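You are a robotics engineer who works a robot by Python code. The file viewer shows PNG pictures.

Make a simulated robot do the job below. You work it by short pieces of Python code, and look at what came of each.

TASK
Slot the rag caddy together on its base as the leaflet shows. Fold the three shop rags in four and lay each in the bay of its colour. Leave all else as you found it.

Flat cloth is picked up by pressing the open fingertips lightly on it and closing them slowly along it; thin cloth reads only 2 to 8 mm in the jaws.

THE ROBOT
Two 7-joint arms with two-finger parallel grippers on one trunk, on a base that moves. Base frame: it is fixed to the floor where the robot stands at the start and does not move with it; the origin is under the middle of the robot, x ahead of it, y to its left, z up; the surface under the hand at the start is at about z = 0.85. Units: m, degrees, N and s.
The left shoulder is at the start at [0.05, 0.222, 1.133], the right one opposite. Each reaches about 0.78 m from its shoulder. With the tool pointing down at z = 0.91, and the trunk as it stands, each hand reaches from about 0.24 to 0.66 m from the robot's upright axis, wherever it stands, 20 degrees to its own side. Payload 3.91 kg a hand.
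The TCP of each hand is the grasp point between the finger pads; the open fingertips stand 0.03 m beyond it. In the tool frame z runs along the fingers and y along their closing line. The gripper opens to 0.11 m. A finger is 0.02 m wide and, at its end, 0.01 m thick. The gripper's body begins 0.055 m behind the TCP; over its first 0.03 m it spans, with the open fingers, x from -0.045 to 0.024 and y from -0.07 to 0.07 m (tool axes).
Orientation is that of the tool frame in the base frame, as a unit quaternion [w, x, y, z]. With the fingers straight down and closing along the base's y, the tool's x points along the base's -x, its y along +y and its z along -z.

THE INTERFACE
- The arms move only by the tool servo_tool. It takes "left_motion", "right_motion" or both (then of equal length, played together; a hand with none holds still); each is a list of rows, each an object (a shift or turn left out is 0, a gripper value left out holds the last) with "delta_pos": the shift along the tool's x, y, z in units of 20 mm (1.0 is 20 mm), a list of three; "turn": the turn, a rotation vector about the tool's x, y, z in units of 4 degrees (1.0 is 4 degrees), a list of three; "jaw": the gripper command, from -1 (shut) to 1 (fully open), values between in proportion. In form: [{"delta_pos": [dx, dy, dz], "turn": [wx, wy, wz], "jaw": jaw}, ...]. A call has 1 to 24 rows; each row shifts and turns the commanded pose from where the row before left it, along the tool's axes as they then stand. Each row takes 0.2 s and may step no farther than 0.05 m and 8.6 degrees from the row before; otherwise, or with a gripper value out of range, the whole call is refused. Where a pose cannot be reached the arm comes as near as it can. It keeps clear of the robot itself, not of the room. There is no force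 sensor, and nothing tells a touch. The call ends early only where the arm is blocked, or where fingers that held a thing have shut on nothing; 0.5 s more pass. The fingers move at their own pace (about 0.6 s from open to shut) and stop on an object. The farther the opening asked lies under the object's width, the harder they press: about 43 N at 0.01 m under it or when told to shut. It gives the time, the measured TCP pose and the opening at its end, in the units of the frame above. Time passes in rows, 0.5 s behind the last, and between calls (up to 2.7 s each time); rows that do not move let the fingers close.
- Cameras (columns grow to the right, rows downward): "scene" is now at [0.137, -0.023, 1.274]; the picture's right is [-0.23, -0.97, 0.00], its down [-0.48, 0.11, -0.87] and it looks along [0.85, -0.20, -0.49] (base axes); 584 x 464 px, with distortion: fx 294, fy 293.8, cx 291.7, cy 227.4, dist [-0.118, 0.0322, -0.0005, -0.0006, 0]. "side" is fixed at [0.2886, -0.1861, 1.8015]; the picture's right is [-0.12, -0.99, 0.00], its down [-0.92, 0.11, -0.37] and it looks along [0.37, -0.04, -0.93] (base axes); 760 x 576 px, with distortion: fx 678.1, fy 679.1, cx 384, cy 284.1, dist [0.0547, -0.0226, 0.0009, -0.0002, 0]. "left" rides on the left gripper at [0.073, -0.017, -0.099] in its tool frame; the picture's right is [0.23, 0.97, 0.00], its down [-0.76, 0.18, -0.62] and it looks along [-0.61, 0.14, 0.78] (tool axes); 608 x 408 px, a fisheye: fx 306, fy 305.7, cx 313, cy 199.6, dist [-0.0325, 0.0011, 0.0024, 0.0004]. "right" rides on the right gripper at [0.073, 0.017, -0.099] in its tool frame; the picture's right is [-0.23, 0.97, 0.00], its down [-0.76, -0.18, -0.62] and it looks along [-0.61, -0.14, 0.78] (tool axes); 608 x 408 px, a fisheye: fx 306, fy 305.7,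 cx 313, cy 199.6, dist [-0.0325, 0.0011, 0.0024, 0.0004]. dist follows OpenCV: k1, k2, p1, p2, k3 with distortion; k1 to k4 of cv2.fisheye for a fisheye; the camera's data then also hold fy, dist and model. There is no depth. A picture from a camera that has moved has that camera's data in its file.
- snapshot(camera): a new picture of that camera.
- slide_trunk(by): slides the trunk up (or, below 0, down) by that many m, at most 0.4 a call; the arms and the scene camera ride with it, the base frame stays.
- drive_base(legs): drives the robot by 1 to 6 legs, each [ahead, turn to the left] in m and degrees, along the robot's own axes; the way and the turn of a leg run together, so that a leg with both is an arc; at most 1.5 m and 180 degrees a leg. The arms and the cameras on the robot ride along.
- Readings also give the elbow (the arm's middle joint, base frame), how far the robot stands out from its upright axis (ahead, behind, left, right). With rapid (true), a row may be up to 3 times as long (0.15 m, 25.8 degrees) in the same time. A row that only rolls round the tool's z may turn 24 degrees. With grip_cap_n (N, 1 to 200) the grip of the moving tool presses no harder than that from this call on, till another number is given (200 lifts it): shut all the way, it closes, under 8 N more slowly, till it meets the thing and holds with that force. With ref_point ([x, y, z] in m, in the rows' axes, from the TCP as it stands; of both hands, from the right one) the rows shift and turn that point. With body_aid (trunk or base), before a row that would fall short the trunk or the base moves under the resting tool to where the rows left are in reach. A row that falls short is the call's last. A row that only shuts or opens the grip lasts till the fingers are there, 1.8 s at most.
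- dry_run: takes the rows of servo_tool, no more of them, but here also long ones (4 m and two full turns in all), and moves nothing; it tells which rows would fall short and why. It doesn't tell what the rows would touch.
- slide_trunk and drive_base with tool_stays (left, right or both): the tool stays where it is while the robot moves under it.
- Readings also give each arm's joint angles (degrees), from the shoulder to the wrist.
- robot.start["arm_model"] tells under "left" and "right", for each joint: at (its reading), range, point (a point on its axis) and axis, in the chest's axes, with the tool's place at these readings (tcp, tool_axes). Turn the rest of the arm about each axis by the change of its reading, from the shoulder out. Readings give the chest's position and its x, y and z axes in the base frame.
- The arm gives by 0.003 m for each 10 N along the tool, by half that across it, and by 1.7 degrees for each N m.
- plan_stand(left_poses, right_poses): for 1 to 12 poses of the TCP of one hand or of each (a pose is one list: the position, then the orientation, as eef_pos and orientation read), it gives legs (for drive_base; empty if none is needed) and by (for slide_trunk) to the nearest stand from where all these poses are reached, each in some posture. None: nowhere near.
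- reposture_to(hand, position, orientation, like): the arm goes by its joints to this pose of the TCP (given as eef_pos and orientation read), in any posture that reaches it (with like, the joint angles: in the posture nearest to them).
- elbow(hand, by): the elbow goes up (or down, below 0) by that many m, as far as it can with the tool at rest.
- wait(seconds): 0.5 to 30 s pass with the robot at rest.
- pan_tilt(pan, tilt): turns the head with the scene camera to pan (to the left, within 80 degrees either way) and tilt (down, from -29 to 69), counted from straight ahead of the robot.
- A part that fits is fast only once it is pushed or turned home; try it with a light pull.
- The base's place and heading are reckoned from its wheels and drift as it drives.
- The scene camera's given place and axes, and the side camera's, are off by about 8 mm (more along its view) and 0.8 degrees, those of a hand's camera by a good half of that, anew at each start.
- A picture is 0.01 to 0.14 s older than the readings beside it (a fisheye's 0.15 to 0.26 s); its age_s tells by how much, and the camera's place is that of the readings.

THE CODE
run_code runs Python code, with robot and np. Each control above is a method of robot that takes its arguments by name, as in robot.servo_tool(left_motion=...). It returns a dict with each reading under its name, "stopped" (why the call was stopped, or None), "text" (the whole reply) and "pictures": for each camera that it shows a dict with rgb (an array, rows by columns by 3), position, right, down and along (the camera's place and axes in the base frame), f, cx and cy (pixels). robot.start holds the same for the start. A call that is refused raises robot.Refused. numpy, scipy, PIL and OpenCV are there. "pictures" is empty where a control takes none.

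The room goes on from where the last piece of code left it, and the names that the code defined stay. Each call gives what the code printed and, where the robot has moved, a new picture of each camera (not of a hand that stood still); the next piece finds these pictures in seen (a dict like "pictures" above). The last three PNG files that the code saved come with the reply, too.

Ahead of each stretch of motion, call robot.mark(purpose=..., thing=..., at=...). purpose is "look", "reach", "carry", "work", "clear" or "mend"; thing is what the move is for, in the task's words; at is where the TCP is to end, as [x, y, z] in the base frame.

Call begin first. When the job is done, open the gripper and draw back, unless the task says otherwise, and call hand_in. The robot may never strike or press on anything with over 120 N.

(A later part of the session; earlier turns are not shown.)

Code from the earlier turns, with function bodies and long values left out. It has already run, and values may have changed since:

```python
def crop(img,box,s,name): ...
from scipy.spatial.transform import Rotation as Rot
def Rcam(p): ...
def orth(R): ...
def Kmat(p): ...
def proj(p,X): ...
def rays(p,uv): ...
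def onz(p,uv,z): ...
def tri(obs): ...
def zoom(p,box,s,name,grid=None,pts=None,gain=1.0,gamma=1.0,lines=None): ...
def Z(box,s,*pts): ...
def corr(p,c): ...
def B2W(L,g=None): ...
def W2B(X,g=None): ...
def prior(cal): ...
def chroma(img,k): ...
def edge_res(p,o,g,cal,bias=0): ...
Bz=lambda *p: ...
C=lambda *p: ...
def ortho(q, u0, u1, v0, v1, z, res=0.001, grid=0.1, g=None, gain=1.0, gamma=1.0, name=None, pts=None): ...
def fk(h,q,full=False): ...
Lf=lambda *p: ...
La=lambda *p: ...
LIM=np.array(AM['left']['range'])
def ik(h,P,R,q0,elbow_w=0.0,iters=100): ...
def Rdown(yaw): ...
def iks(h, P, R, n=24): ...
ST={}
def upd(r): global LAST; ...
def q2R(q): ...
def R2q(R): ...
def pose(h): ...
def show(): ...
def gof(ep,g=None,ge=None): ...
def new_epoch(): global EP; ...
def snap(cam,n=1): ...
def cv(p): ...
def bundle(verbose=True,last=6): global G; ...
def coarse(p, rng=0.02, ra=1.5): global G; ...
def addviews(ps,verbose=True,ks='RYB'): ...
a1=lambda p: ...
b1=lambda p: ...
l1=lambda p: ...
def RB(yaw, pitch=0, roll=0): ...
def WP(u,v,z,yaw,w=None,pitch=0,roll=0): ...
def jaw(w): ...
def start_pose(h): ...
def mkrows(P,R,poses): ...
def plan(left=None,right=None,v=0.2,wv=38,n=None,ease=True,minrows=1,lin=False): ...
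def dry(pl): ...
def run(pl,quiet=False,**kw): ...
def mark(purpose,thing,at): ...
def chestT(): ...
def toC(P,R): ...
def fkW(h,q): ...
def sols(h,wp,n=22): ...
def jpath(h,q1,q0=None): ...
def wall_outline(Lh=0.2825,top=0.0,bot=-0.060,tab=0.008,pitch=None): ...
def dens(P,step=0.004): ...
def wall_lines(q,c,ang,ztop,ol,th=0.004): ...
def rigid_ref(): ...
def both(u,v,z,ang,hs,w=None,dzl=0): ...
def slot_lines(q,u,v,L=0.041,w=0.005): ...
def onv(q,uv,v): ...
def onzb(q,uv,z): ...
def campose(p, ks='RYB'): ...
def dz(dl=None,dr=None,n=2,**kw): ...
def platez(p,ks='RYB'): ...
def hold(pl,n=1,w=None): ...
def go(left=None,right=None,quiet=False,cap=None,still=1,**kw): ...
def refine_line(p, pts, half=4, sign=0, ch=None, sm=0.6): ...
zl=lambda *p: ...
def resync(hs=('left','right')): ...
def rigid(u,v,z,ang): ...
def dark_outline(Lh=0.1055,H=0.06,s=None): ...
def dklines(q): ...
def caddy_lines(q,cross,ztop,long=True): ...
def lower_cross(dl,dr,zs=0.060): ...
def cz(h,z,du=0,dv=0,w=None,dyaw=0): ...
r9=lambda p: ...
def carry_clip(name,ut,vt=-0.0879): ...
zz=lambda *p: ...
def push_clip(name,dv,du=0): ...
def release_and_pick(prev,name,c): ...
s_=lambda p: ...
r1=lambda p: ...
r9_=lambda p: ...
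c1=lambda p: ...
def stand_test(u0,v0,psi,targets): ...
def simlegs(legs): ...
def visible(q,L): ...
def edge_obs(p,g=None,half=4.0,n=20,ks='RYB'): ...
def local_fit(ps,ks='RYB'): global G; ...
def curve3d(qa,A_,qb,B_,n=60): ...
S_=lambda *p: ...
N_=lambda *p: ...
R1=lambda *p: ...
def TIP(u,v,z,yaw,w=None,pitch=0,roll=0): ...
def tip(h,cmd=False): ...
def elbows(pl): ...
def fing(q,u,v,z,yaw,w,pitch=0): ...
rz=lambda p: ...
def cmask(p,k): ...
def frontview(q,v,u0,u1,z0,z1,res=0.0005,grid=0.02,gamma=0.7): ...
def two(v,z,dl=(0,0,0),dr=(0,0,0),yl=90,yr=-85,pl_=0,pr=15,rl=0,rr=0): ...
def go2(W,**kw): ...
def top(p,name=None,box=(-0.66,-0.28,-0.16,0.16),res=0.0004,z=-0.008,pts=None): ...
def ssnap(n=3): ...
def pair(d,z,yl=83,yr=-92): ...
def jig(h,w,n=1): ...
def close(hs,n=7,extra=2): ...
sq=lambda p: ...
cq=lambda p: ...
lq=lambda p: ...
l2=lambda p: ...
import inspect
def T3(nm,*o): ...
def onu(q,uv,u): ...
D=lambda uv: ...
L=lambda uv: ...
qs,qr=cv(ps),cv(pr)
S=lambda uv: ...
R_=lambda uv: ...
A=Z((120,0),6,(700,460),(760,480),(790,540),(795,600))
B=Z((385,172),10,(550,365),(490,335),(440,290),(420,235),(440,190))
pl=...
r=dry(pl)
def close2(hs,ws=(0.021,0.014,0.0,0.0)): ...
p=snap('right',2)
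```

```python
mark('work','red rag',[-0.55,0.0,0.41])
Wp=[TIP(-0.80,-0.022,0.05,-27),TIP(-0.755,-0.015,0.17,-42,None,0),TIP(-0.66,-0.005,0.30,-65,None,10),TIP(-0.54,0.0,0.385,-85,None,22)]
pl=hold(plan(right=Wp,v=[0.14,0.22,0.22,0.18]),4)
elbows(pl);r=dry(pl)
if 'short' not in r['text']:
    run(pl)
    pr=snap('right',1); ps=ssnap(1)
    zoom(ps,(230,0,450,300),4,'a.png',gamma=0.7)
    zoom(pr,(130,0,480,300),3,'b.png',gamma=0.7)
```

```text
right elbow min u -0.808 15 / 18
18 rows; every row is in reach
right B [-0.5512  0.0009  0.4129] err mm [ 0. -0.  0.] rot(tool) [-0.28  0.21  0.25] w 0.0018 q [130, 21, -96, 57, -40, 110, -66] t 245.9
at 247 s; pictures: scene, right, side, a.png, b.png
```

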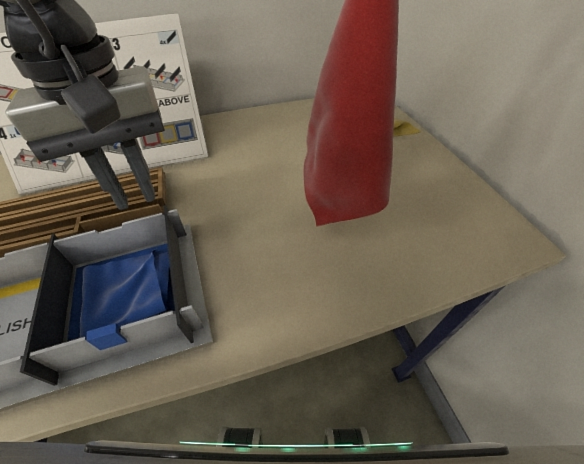

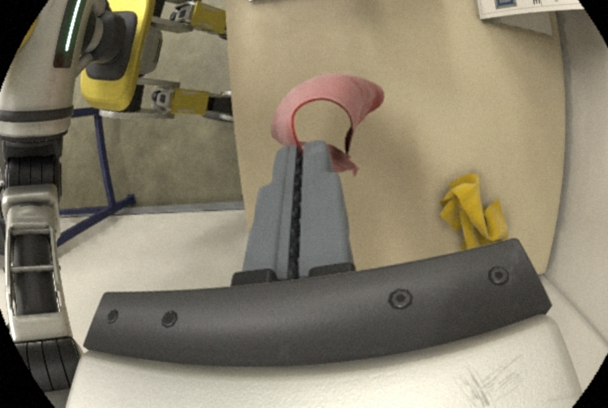

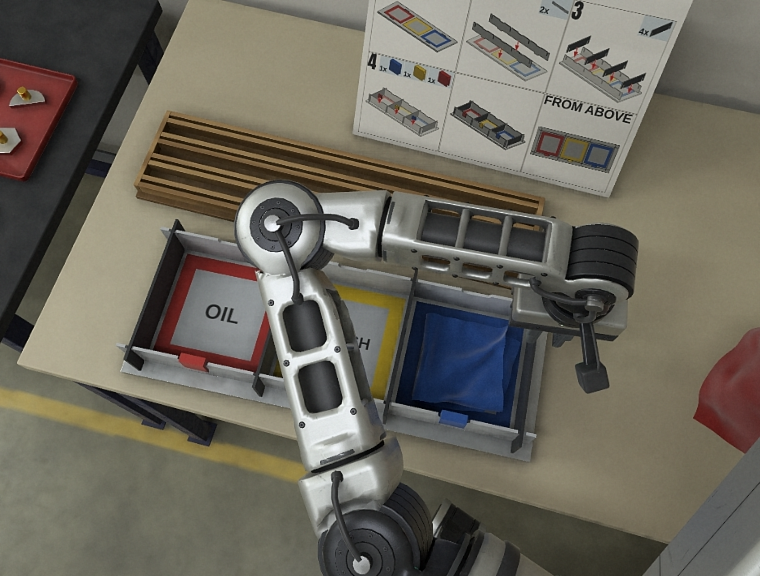

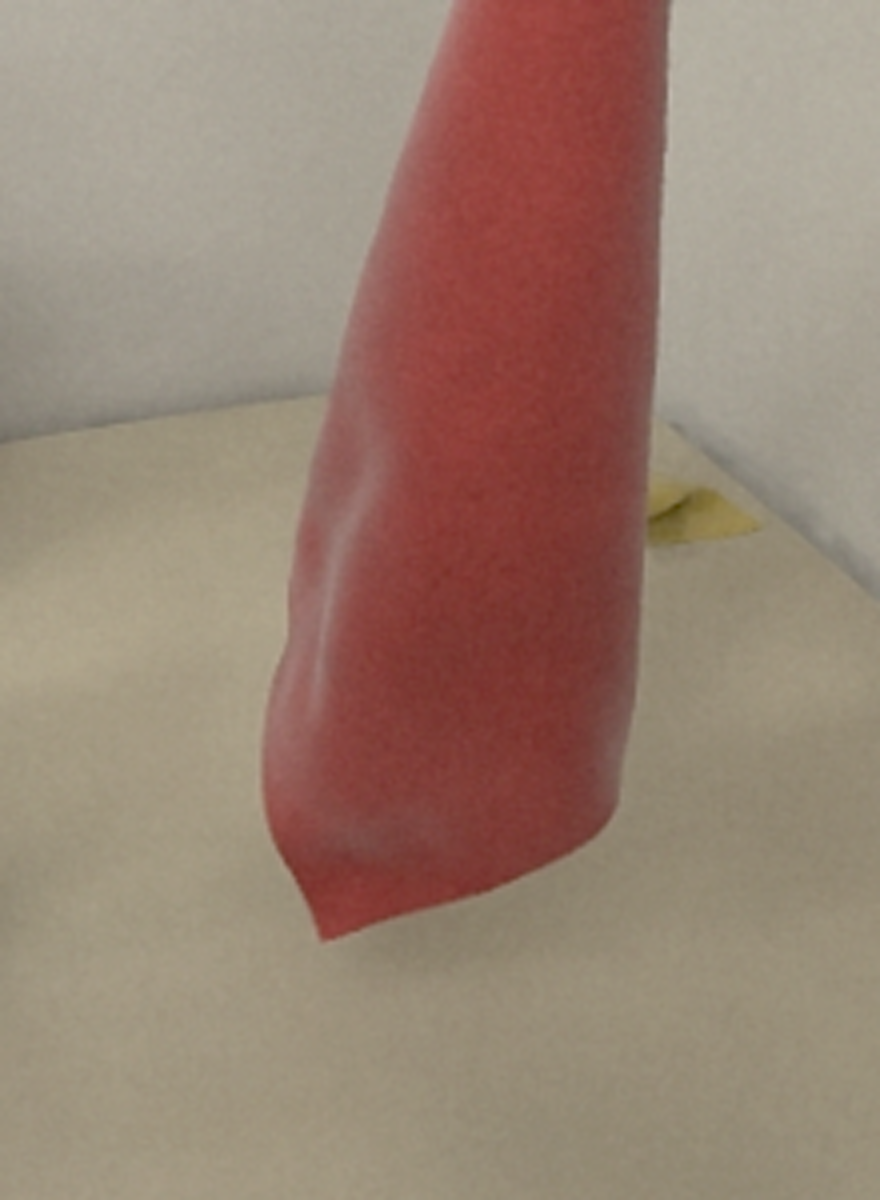

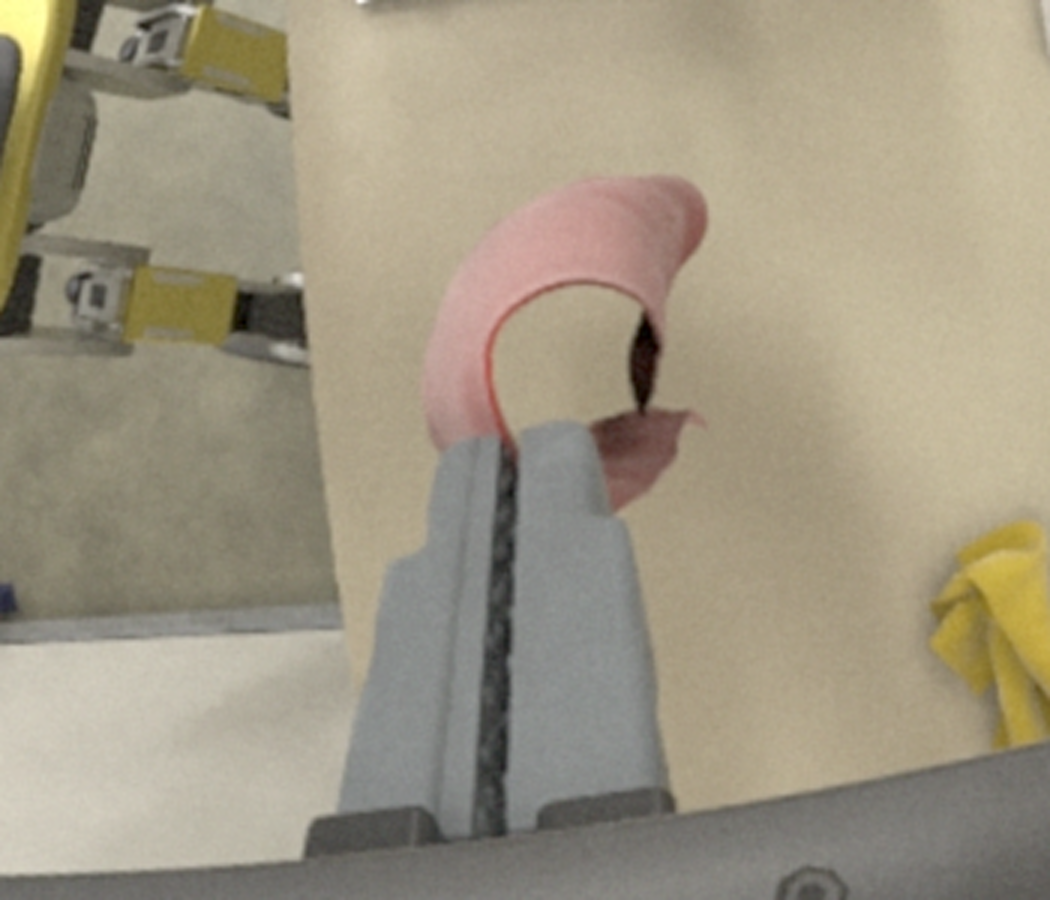

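```python
pr=snap('right',1); ps=ssnap(1); psd=snap('side',1); pl_=snap('left',1)
zoom(ps,(280,100,420,250),6,'a.png',gamma=0.7)
zoom(pr,(250,50,410,200),6,'b.png',gamma=0.8)
zoom(psd,(670,310,760,470),6,'c.png',gamma=0.7)
```

```text
at 251 s; pictures: a.png, b.png, c.png
```

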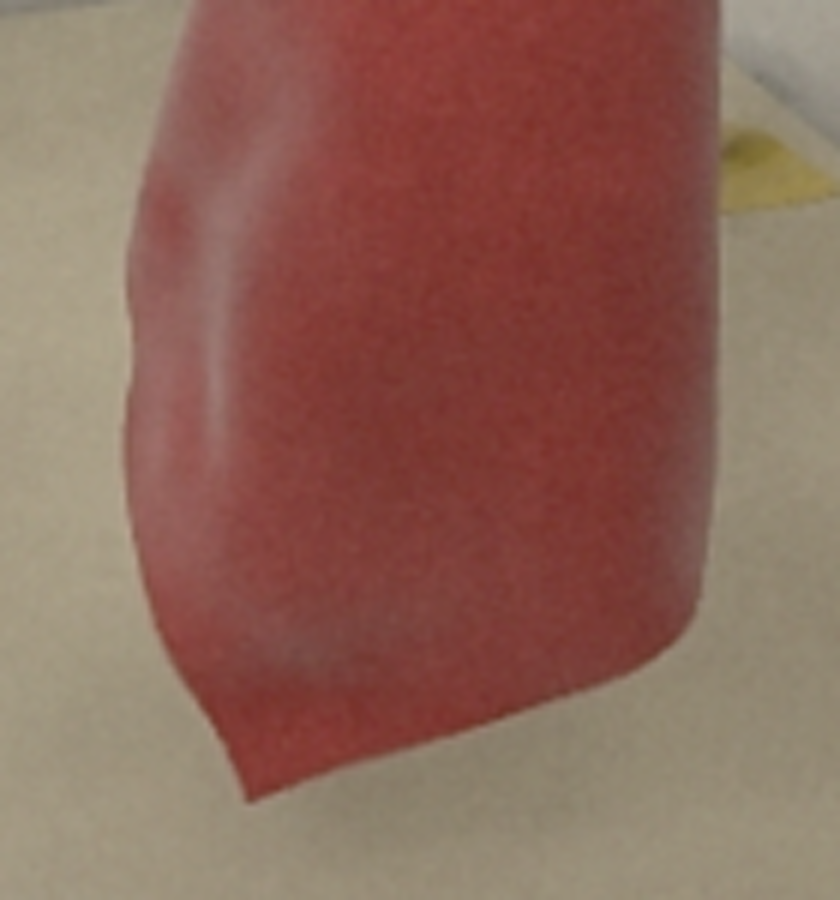

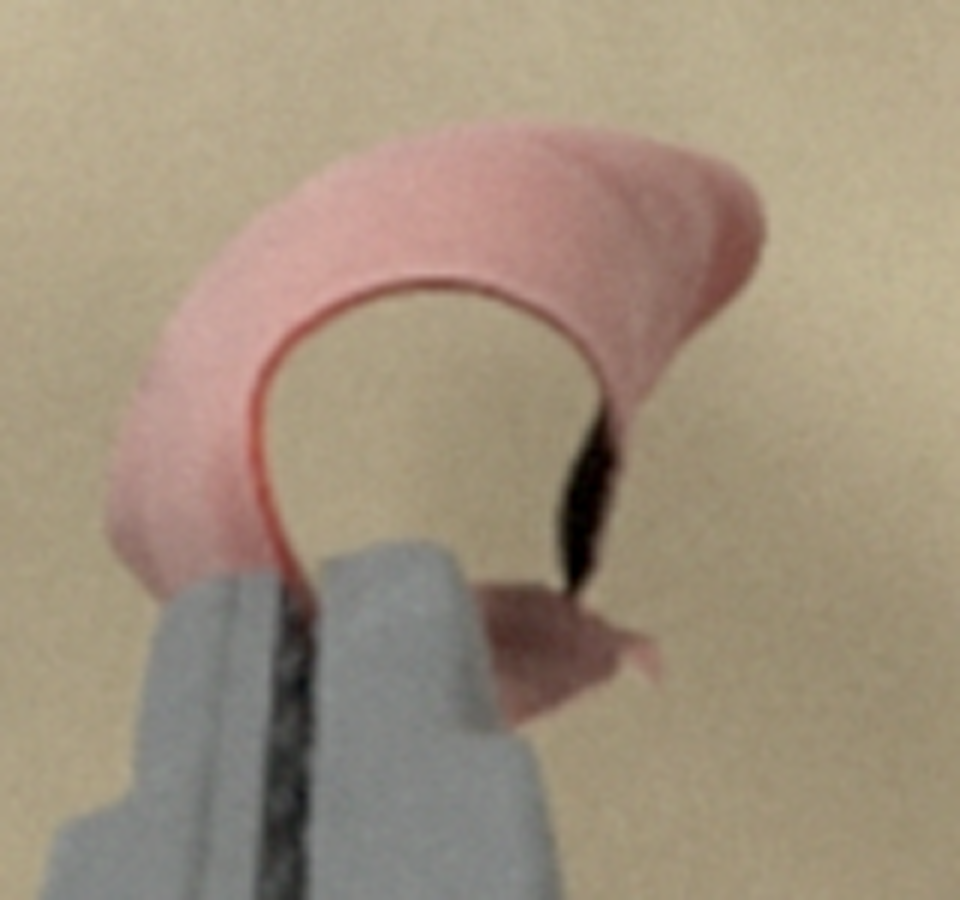

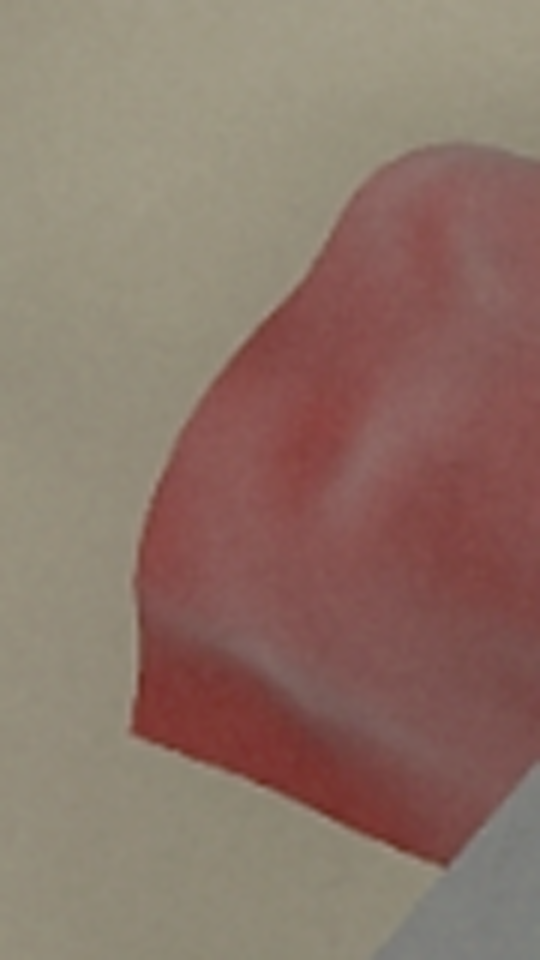

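```python
qs,qd,qr=cv(ps),cv(psd),cv(pr)
Dd=T3('D',(qs,(280,100),6,(248,803)),(qd,(670,310),6,(130,735)))
for nm,uv in [('A',(572,598)),('C',(660,685)),('bulge',(762,225)),('left',(108,510)),('top',(520,122))]:
    print(nm,[onzb(qr,Z((250,50),6,uv)[0],z)[0].round(3).tolist() for z in(0.11,0.14)])
print(tip('right'))
def lean(u,v,z,yaw,dirn,ang,w=None):
    # tool top leans by ang toward horizontal direction dirn (u,v)
    d=B2W([dirn[0],dirn[1],0])[0]-B2W([0,0,0])[0];d/=np.linalg.norm(d)
    R=Rot.from_rotvec(np.cross([0,0,1.],d)*np.radians(ang)).as_matrix()@RB(yaw)
    return (B2W([u,v,z])[0]-0.03*R[:,2],R,w)
```

```text
D [-0.4709 -0.0417  0.0657] [[-0.4, 0.2], [0.5, 0.1]]
A [[-0.576, 0.022, 0.11], [-0.571, 0.022, 0.14]]
C [[-0.598, 0.041, 0.11], [-0.592, 0.039, 0.14]]
bulge [[-0.493, 0.075, 0.11], [-0.495, 0.071, 0.14]]
left [[-0.542, -0.082, 0.11], [-0.541, -0.075, 0.14]]
top [[-0.465, 0.023, 0.11], [-0.468, 0.023, 0.14]]
[-0.5398683   0.00008791  0.38508004]
at 251 s; pictures: none, as the robot has not moved
```

```python
mark('work','red rag',[-0.63,-0.12,0.08])
dn=(-0.64,-0.77)
Wp=[lean(-0.49,0.07,0.375,-68,(-0.85,-0.5),26),lean(-0.43,0.145,0.345,-50,dn,30)]
pl=hold(plan(right=Wp,v=0.13,wv=30),4)
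elbows(pl);r=dry(pl)
W2=[lean(-0.46,0.11,0.31,-50,dn,28),lean(-0.52,0.03,0.225,-52,dn,25),lean(-0.58,-0.06,0.125,-54,dn,22),lean(-0.625,-0.12,0.05,-55,dn,20)]
elbows({'right':W2})
if 'short' not in r['text']:
    run(pl)
    pr=snap('right',1); ps=ssnap(1); psd=snap('side',1)
    zoom(ps,(180,0,400,250),4,'a.png',gamma=0.7)
    zoom(pr,(130,0,480,300),3,'b.png',gamma=0.7)
```

```text
right elbow min u -0.691 13 / 13
13 rows; every row is in reach
right elbow min u -0.825 4 / 4
right B [-0.4405  0.1335  0.3715] err mm [-0.9  0.   0.5] rot(tool) [-0.2  -0.27  0.23] w 0.0018 q [123, 5, -93, 53, -58, 79, -99] t 253.3
at 254 s; pictures: scene, right, side, a.png, b.png
```

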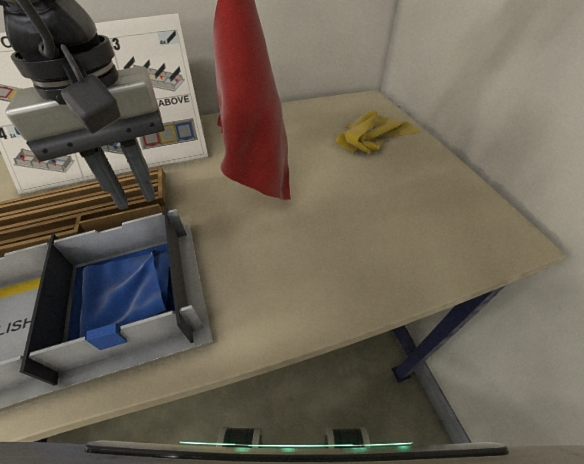

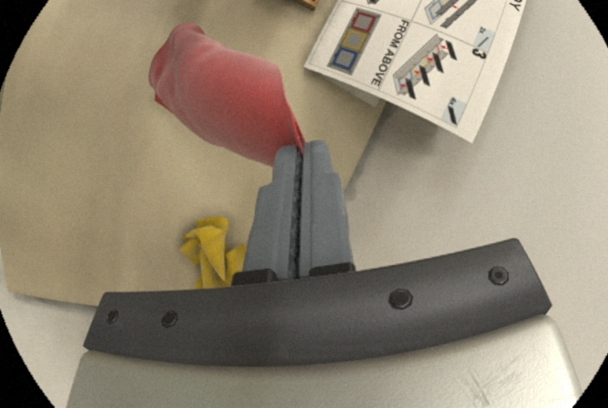

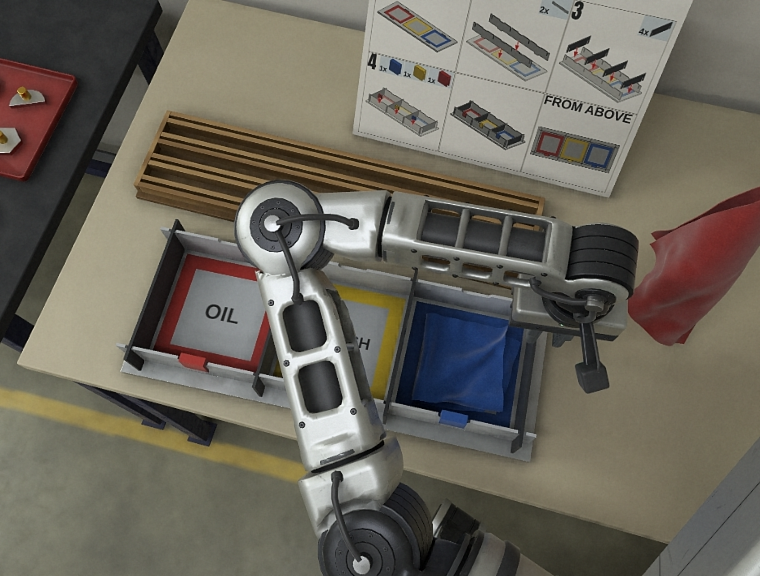

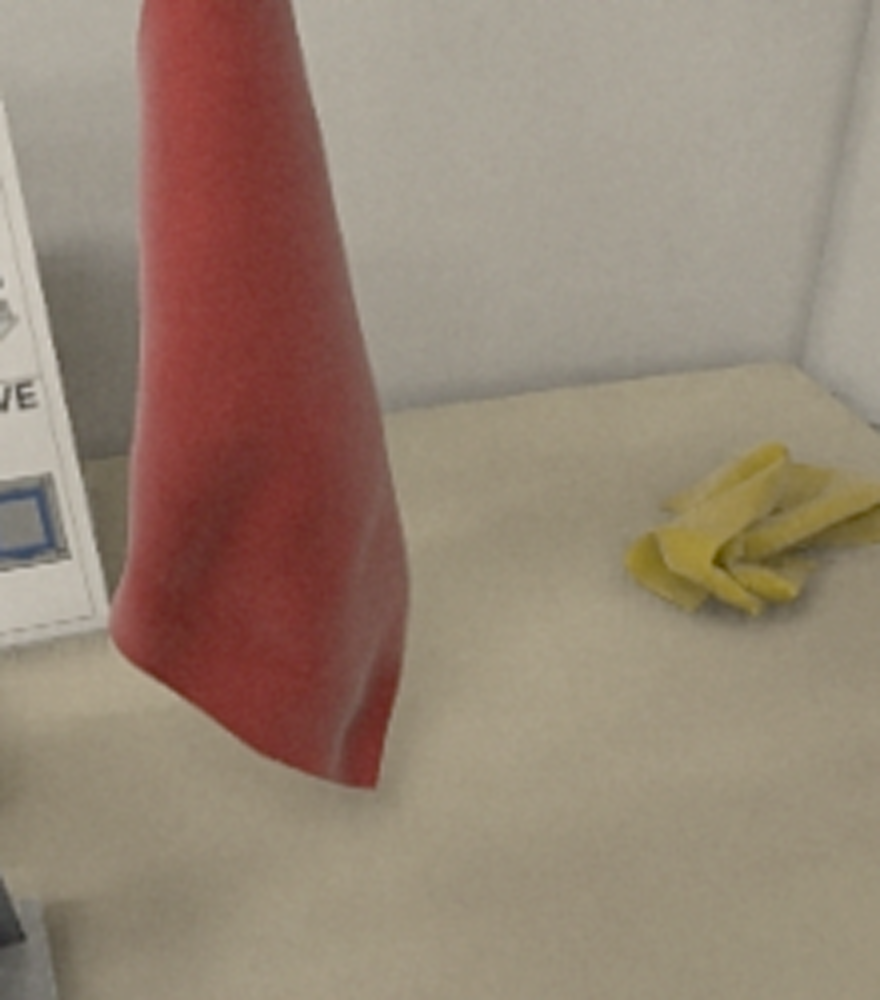

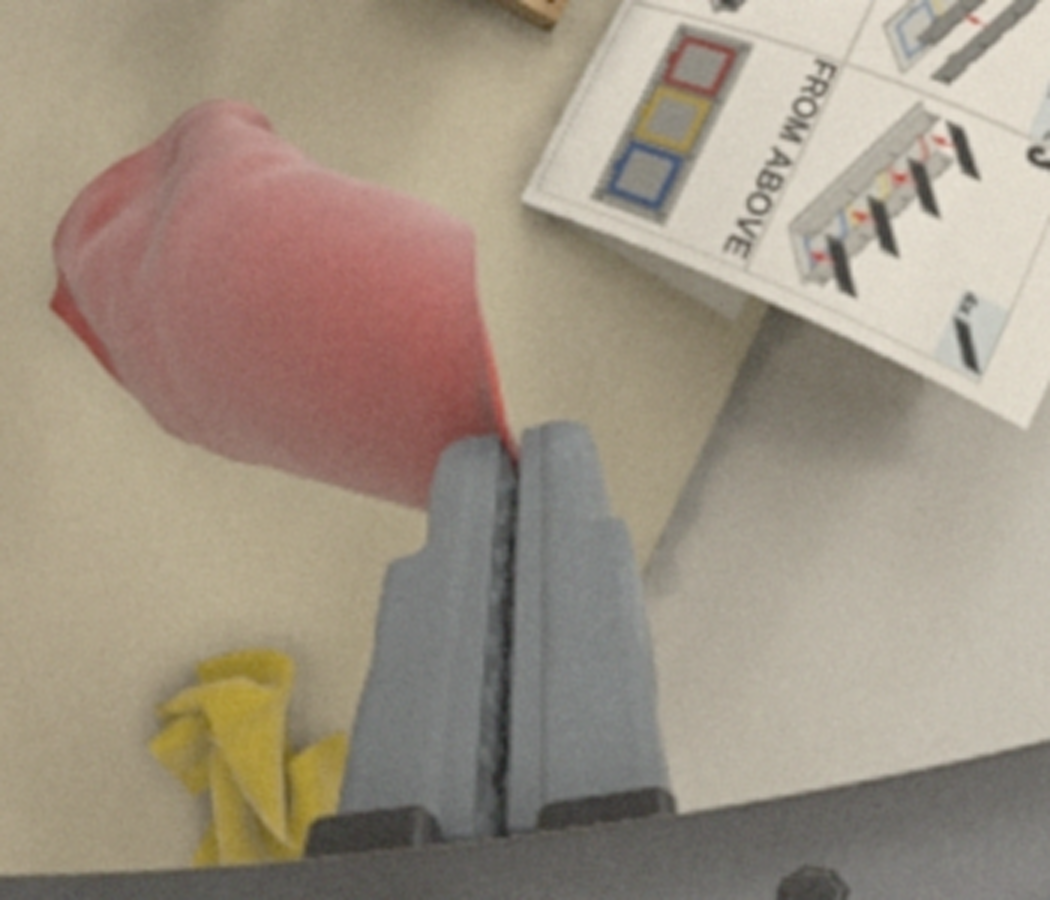

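```python
qs,qd,qr=cv(ps),cv(psd),cv(pr)
T3('D',(qs,(180,0),4,(376,788)),(qr,(130,0),3,(52,303)))
T3('bulge',(qs,(180,0),4,(112,640)),(qr,(130,0),3,(215,100)))
print(tip('right'))
zoom(psd,(610,170,760,360),5,'c.png',gamma=0.7);
```

```text
D [-0.4565  0.0825  0.0398] [[8.8, -2.4], [4.5, -10.9]]
bulge [-0.3602  0.1129  0.1177] [[7.7, -0.6], [5.0, -9.3]]
[-0.43098713  0.14520428  0.34552778]
at 254 s; pictures: c.png
```

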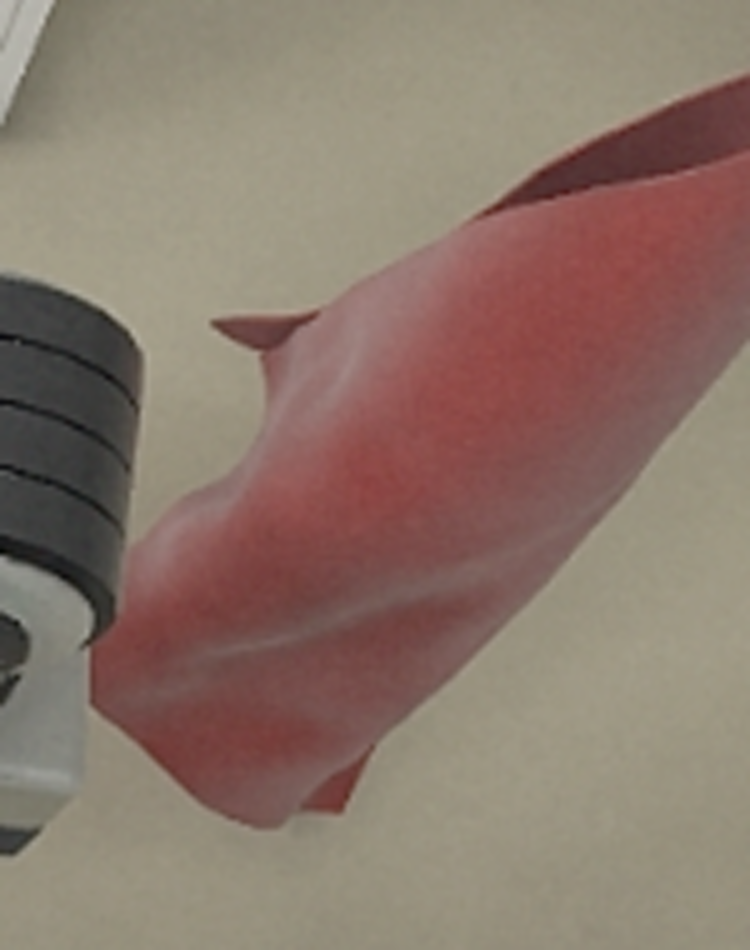

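```python
Wp=[lean(-0.425,0.20,0.340,-50,dn,38),lean(-0.44,0.175,0.305,-50,dn,36),lean(-0.475,0.12,0.262,-50,dn,32),lean(-0.515,0.06,0.21,-51,dn,27)]
pl=hold(plan(right=Wp,v=0.10,wv=30),3)
elbows(pl);r=dry(pl)
if 'short' not in r['text']:
    run(pl)
    ps=ssnap(1); psd=snap('side',1);pr=snap('right',1)
    zoom(ps,(200,30,420,280),4,'a.png',gamma=0.7)
    zoom(psd,(600,180,760,460),4,'c.png',gamma=0.7)
```

```text
right elbow min u -0.757 17 / 17
17 rows; every row is in reach
right B [-0.5237  0.05    0.237 ] err mm [0.  0.4 0.2] rot(tool) [-0.39  0.01  0.21] w 0.0018 q [119, 34, -103, 96, -66, 64, -89] t 261.2
at 261 s; pictures: scene, right, side, a.png, c.png
```

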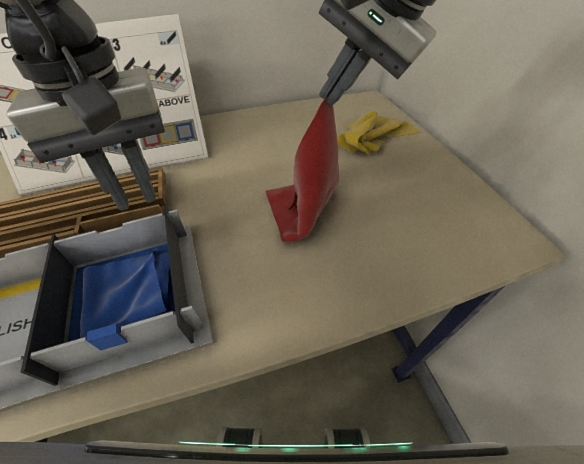

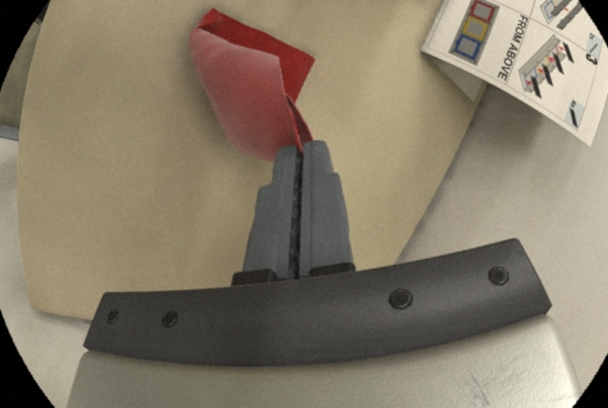

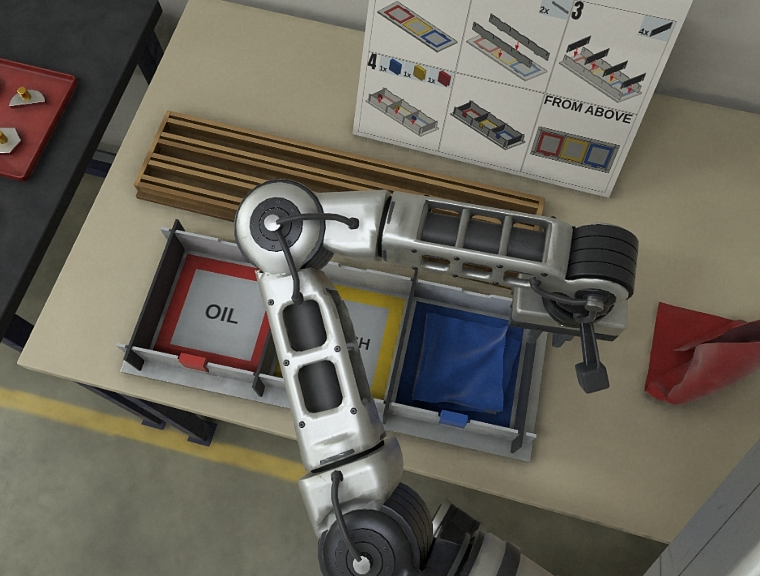

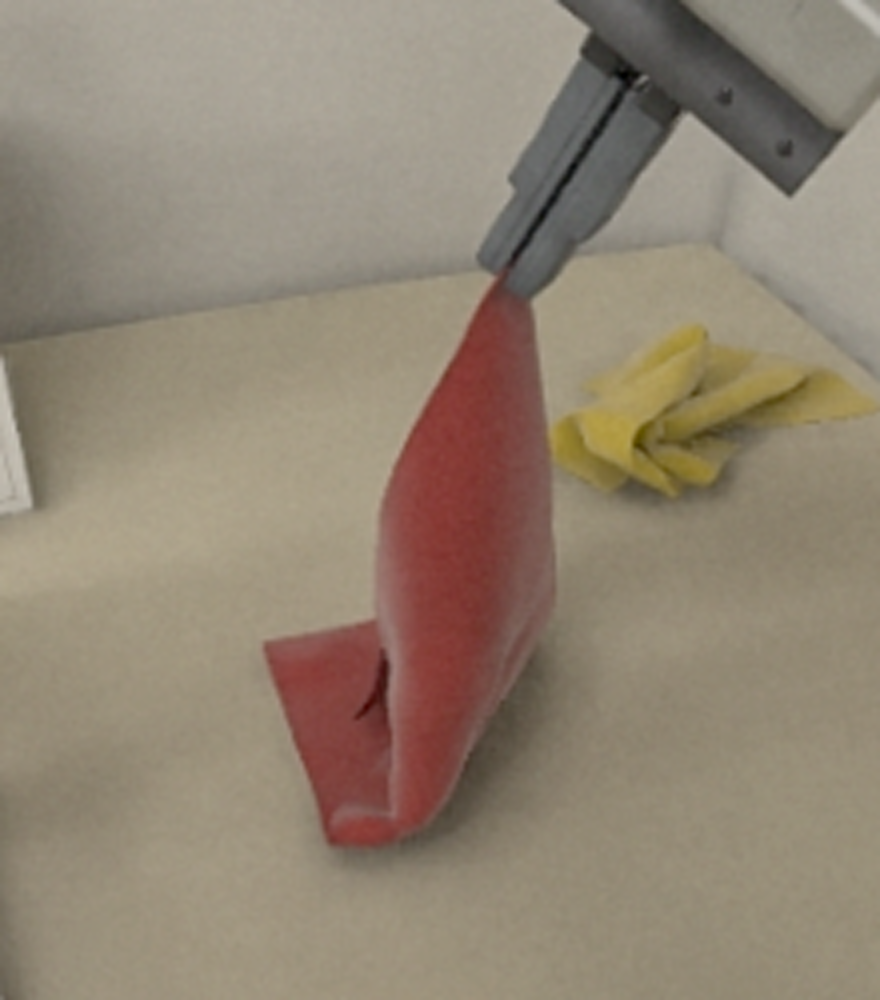

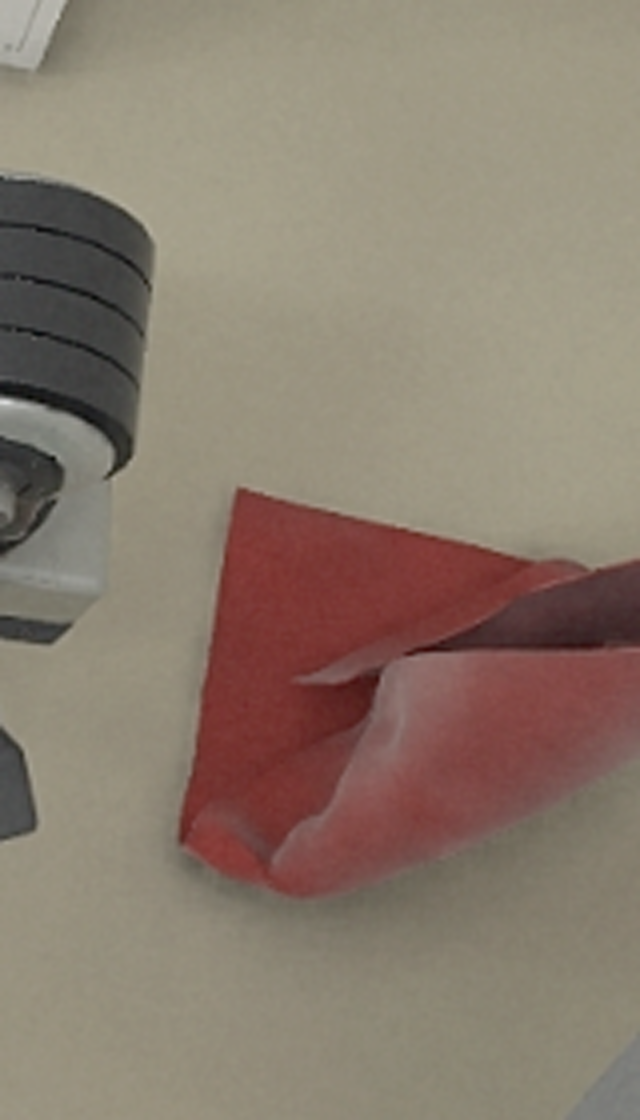

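```python
ps=ssnap(3); psd=snap('side',3);pr=snap('right',3);pl_=snap('left',3)
zoom(ps,(255,160,345,250),10,'a.png',gamma=0.6)
zoom(psd,(635,290,760,415),8,'c.png',gamma=0.6)
zoom(pr,(170,0,340,170),6,'b.png',gamma=0.7);
```

```text
at 261 s; pictures: a.png, c.png, b.png
```

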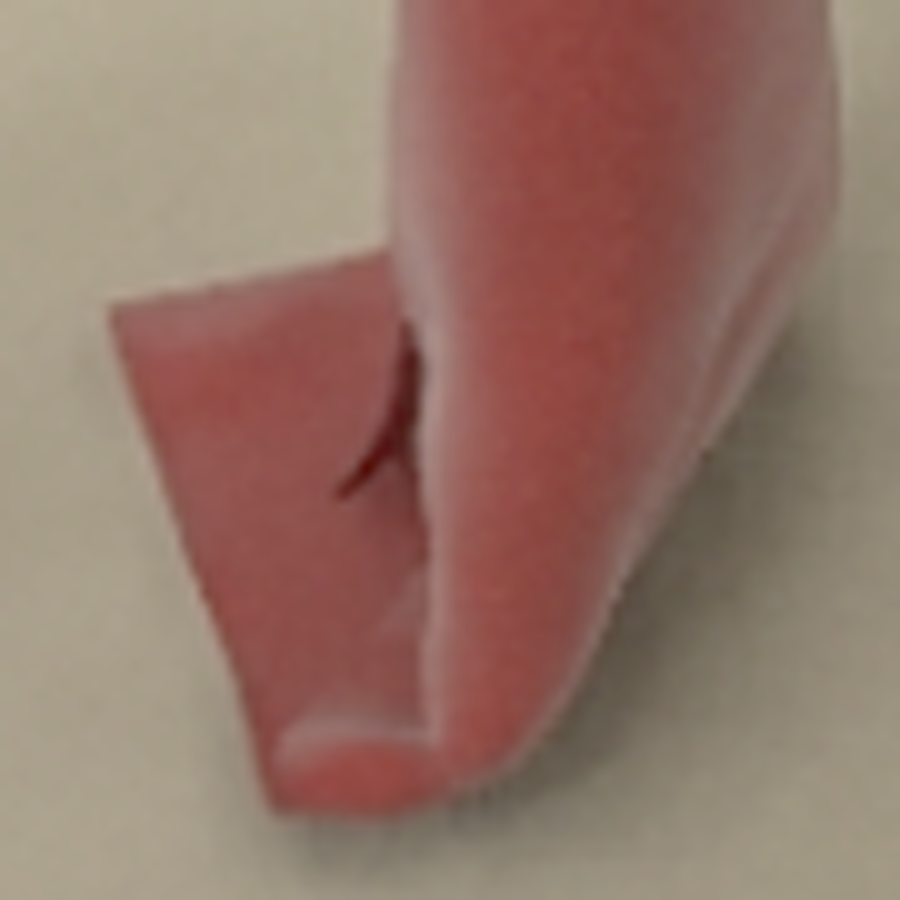

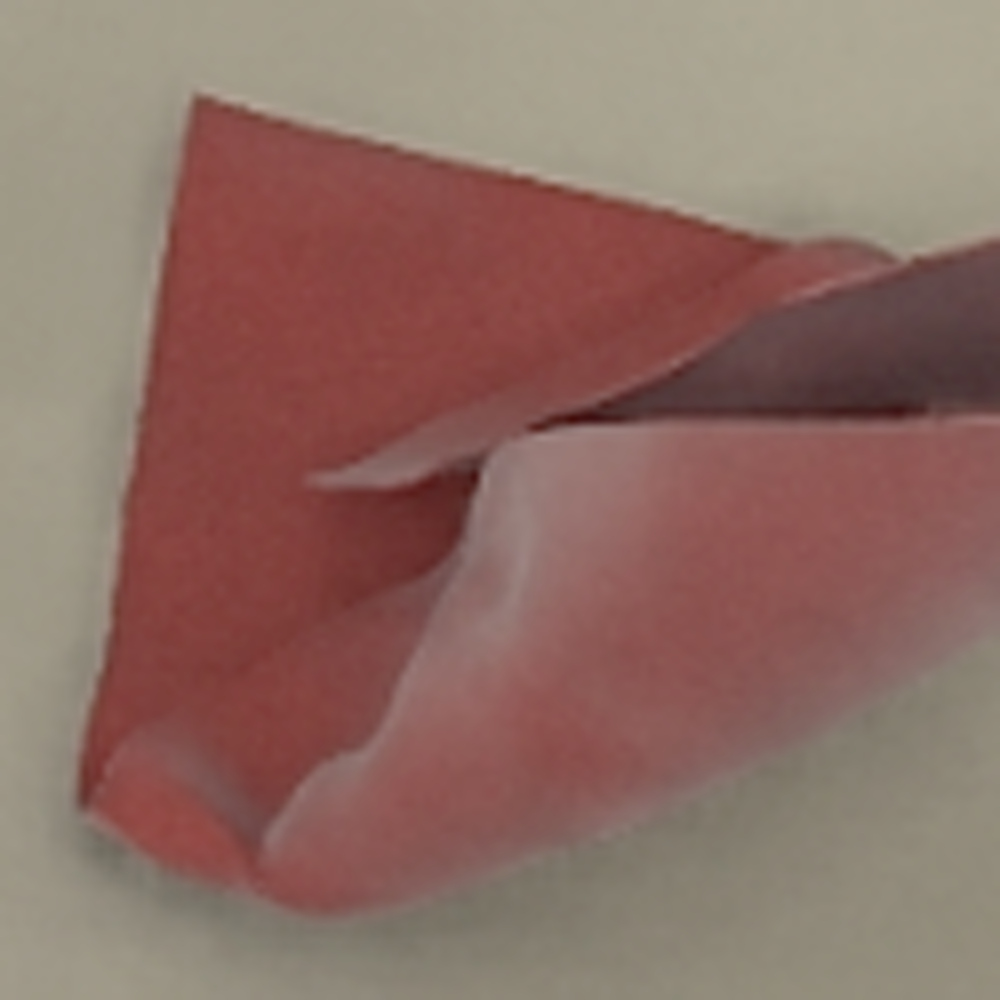

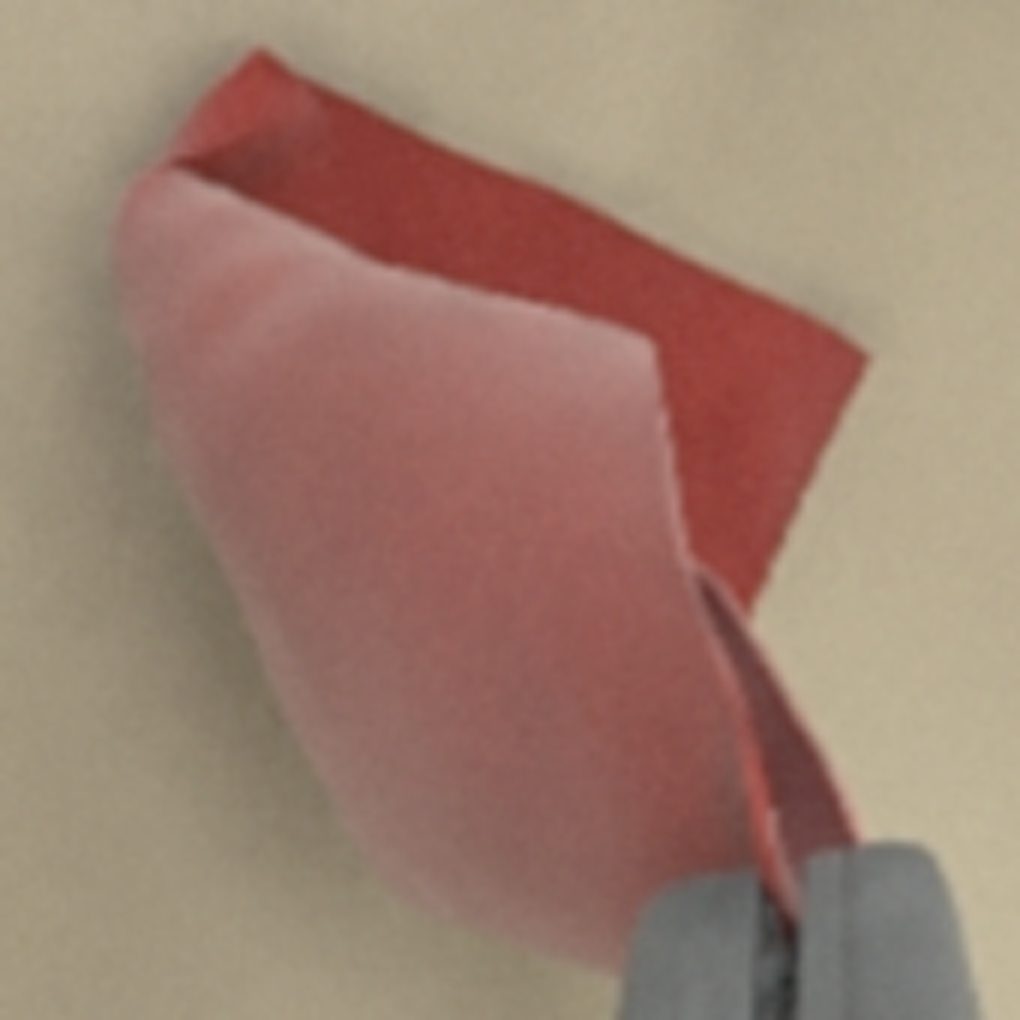

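```python
qs,qd,qr=cv(ps),cv(psd),cv(pr)
S=lambda uv:(qs,(255,160),10,uv); D=lambda uv:(qd,(635,290),8,uv); R_=lambda uv:(qr,(170,0),6,uv)
T3('D',S((108,305)),D((195,93)),R_((872,355)))
T3('D sd',S((108,305)),D((195,93)))
T3('kink',S((272,808)),D((82,808)),R_((260,48)))
Cc=T3('C',S((335,498)),D((305,482)))
A=Z((255,160),10,(335,498),(360,462),(383,425),(395,370),(402,325))
B=Z((635,290),8,(305,482),(370,487),(420,478),(480,452),(560,418),(650,370),(780,305),(900,262),(1000,240))
print(curve3d(qs,A,qd,B).round(4))
B=Z((635,290),8,(305,482),(370,455),(450,410),(520,385))
print(curve3d(qs,A,qd,B).round(4))
A=Z((170,0),6,(655,340),(668,450),(690,560),(735,700),(770,860))
B=Z((635,290),8,(490,455),(520,435),(640,422),(800,420),(1000,415))
print(curve3d(qr,A,qd,B).round(4))
print(W2B(qs['position']),W2B(qd['position']),W2B(qr['position']))
```

```text
D [-0.4446  0.1576 -0.0072] [[-0.3, 0.1], [-0.0, 0.8], [0.7, 0.6]]
D sd [-0.4455  0.1599 -0.0093] [[-0.1, 0.1], [0.2, -0.0]]
kink [-0.4319  0.0176  0.0004] [[0.1, -0.1], [-0.0, 0.4], [0.6, -0.0]]
C [-0.468   0.0877 -0.0049] [[-0.1, 0.1], [0.2, 0.0]]
[[-0.4683  0.0877 -0.0047 -0.    ]
 [-0.4723  0.0849  0.0058 -0.0001]
 [-0.4765  0.0841  0.0144 -0.    ]
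 [-0.4784  0.0831  0.028  -0.    ]
 [-0.4795  0.0829  0.0385  0.0001]]
[[-0.4684  0.0882 -0.0053  0.    ]
 [-0.4749  0.0923 -0.0019  0.    ]
 [-0.4814  0.0974  0.001   0.    ]
 [-0.4847  0.0996  0.0119 -0.    ]
 [-0.4857  0.0987  0.0235 -0.    ]]
[[-0.4696  0.0557  0.1402  0.    ]
 [-0.4812  0.0496  0.1707 -0.    ]
 [-0.4897  0.0466  0.1902  0.001 ]
 [-0.5005  0.0589  0.1731  0.0108]
 [-0.513   0.0705  0.1593  0.0241]]
[[-0.34062028 -0.27936747  0.38159775]] [[-0.11911299 -0.26388287  0.93764631]] [[-0.483952   -0.01679419  0.33235282]]
at 261 s; pictures: none, as the robot has not moved
```

```python
mark('reach','red rag',[-0.43,0.09,0.07])
W=[(TIP(-0.31,0.025,0.15,62,0.028,32),lean(-0.505,0.075,0.235,-51,dn,28)),
   (TIP(-0.385,0.06,0.09,122,0.028,66),lean(-0.495,0.09,0.262,-51,dn,30))]
pl=hold(plan([w[0] for w in W],[w[1] for w in W],v=0.15,wv=40),3)
for p_ in pl['left'][::3]:
    o=[(round(sw),np.round(q).astype(int).tolist()) for sw,q in sols('left',p_) if round(sw) in(90,)]
    print(W2B(p_[0])[0].round(3),W2B(p_[0]-0.19*p_[1][:,2])[0].round(3),o)
r=dry(pl)
```

```text
[-0.257  0.012  0.185] [-0.253  0.018  0.375] [(90, [106, 52, -86, 121, -72, 97, -81])]
[-0.27   0.021  0.183] [-0.237  0.054  0.367] [(90, [106, 55, -89, 115, -65, 90, -69])]
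[-0.286  0.029  0.179] [-0.218  0.075  0.35 ] [(90, [104, 58, -91, 113, -60, 80, -55])]
[-0.304  0.035  0.171] [-0.195  0.067  0.324] [(90, [101, 63, -92, 118, -62, 64, -39])]
[-0.325  0.04   0.151] [-0.183  0.027  0.276] [(90, [91, 69, -90, 129, -84, 42, -13])]
[-0.349  0.044  0.12 ] [-0.197 -0.022  0.213] [(90, [77, 67, -90, 136, -143, 34, 45])]
[-0.362  0.045  0.102] [-0.215 -0.047  0.179] []
21 rows; every row is in reach
at 261 s; pictures: scene, side
```

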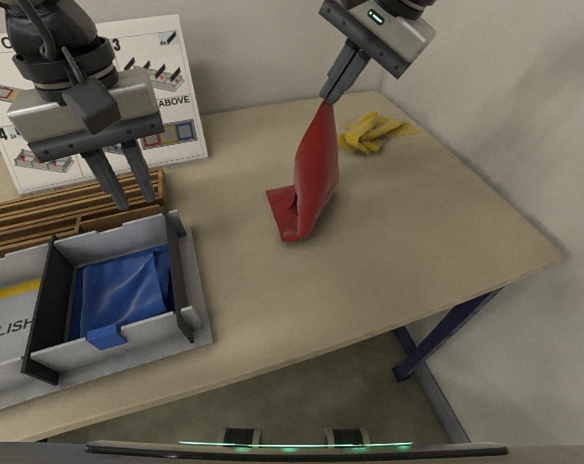

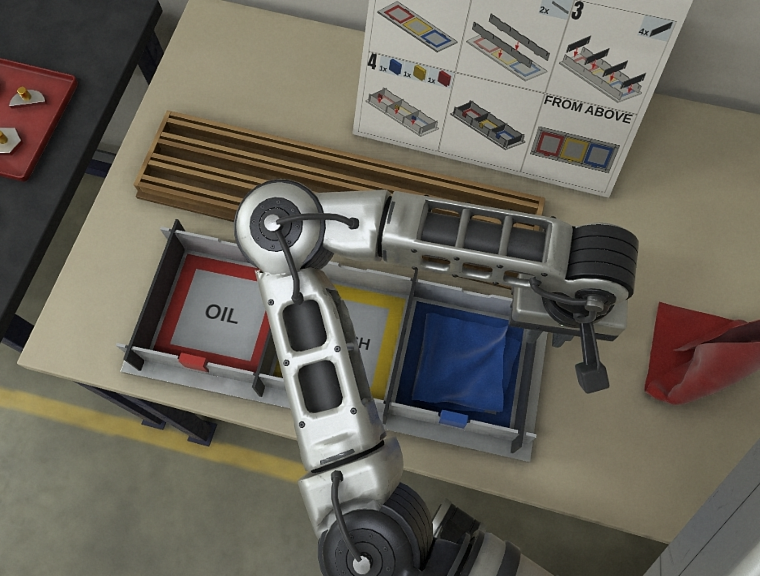

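```python
for wp,nm in [(TIP(-0.385,0.06,0.09,122,0.028,66),'pre66'),(TIP(-0.41,0.075,0.095,115,0.028,52),'pre52'),(TIP(-0.46,0.105,0.055,115,0.028,52),'g52'),(TIP(-0.46,0.105,0.055,122,0.028,66),'g66'),(TIP(-0.41,0.085,0.085,110,0.028,60),'pre60'),(TIP(-0.46,0.105,0.055,110,0.028,60),'g60')]:
    print(nm)
    for sw,q in sols('left',wp):
        if 65<sw<125: print('  ',round(sw),np.round(q).astype(int).tolist(),W2B(fkW('left',q)[2][3])[0].round(3))
print(W2B(ST['left_elbow']),ST['left_joint angles'])
```

```text
pre66
   70 [38, 56, -56, 138, -160, 47, 47] [ 0.07  -0.06   0.136]
pre52
   70 [56, 50, -60, 127, -130, 58, 30] [ 0.027 -0.014  0.163]
   80 [69, 53, -75, 127, -130, 51, 37] [ 0.035 -0.003  0.206]
   90 [84, 54, -92, 127, -131, 44, 45] [0.035 0.004 0.249]
   100 [98, 52, -108, 127, -134, 37, 54] [0.029 0.007 0.293]
   110 [111, 48, -123, 127, -140, 31, 66] [0.016 0.007 0.335]
   120 [121, 43, -134, 127, -149, 26, 82] [-0.003  0.003  0.375]
   120 [-59, 137, 46, 127, -149, 26, 82] [-0.003  0.003  0.375]
g52
   70 [58, 40, -68, 114, -135, 52, 29] [-0.019  0.002  0.151]
   80 [69, 42, -81, 114, -135, 46, 37] [-0.015  0.015  0.189]
   90 [80, 43, -94, 114, -136, 40, 46] [-0.017  0.025  0.229]
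   100 [91, 41, -107, 114, -139, 34, 56] [-0.025  0.031  0.268]
   110 [101, 38, -119, 114, -145, 29, 69] [-0.039  0.032  0.307]
   120 [109, 33, -130, 114, -154, 24, 85] [-0.058  0.03   0.343]
g66
pre60
   70 [47, 53, -57, 124, -128, 43, 19] [ 0.048 -0.035  0.148]
   80 [61, 57, -73, 124, -131, 36, 28] [ 0.055 -0.021  0.189]
   90 [77, 58, -91, 124, -136, 29, 39] [ 0.054 -0.01   0.231]
   100 [93, 56, -109, 124, -146, 24, 55] [ 0.046 -0.002  0.273]
   110 [106, 52, -125, 124, -162, 19, 77] [0.032 0.003 0.313]
g60
   70 [53, 44, -66, 113, -134, 39, 21] [ 0.002 -0.012  0.139]
   80 [64, 46, -80, 113, -137, 33, 31] [0.005 0.003 0.177]
   90 [76, 46, -94, 113, -142, 27, 44] [0.002 0.015 0.215]
   100 [87, 45, -108, 113, -152, 23, 61] [-0.007  0.024  0.254]
[[ 0.03143807 -0.00549667  0.34945444]] [113.9, 51.8, -95.4, 121.7, -70.1, 93.9, -85.7]
at 261 s; pictures: none, as the robot has not moved
```

```python
mark('reach','red rag',[-0.455,0.083,0.03])
pl=hold(plan(left=[TIP(-0.335,0.035,0.135,58,0.026,28),TIP(-0.428,0.068,0.052,116,0.026,54)],v=0.16,wv=42),2)
for p_ in pl['left'][::3]:
    o=[(round(sw),np.round(q).astype(int).tolist()) for sw,q in sols('left',p_) if round(sw) in(90,)]
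    print(W2B(p_[0])[0].round(3),W2B(p_[0]-0.19*p_[1][:,2])[0].round(3),o)
r=dry(pl)
if 'short' not in r['text']:
    run(pl);print(W2B(ST['left_elbow']))
    p=snap('left',3);ps=ssnap(3);psd=snap('side',3)
    zoom(p,(170,0,470,260),4,'a.png',gamma=0.6,pts=proj(cv(p),B2W([[-0.468,0.0877,-0.005],[-0.4795,0.083,0.0385]])))
```

```text
[-0.26   0.013  0.185] [-0.256  0.019  0.375] [(90, [106, 52, -86, 120, -72, 97, -81])]
[-0.287  0.028  0.178] [-0.255  0.061  0.363] [(90, [104, 51, -88, 112, -66, 89, -67])]
[-0.315  0.04   0.165] [-0.249  0.087  0.337] [(90, [100, 52, -90, 109, -63, 79, -51])]
[-0.346  0.048  0.145] [-0.238  0.07   0.3  ] [(90, [95, 55, -90, 115, -72, 60, -30])]
[-0.378  0.054  0.108] [-0.244  0.03   0.24 ] [(90, [85, 56, -91, 123, -104, 42, 9])]
[-0.406  0.057  0.07 ] [-0.268 -0.01   0.181] [(90, [77, 50, -95, 125, -148, 42, 56])]
18 rows; every row is in reach
left B [-0.4064  0.0567  0.0692] err mm [-0.2 -0.7 -0.5] rot(tool) [-0.1  -0.07  0.01] w 0.0258 q [80, 49, -99, 126, -149, 41, 58] t 265.0
[[0.01455008 0.01301807 0.23245444]]
at 265 s; pictures: scene, left, side, a.png
```

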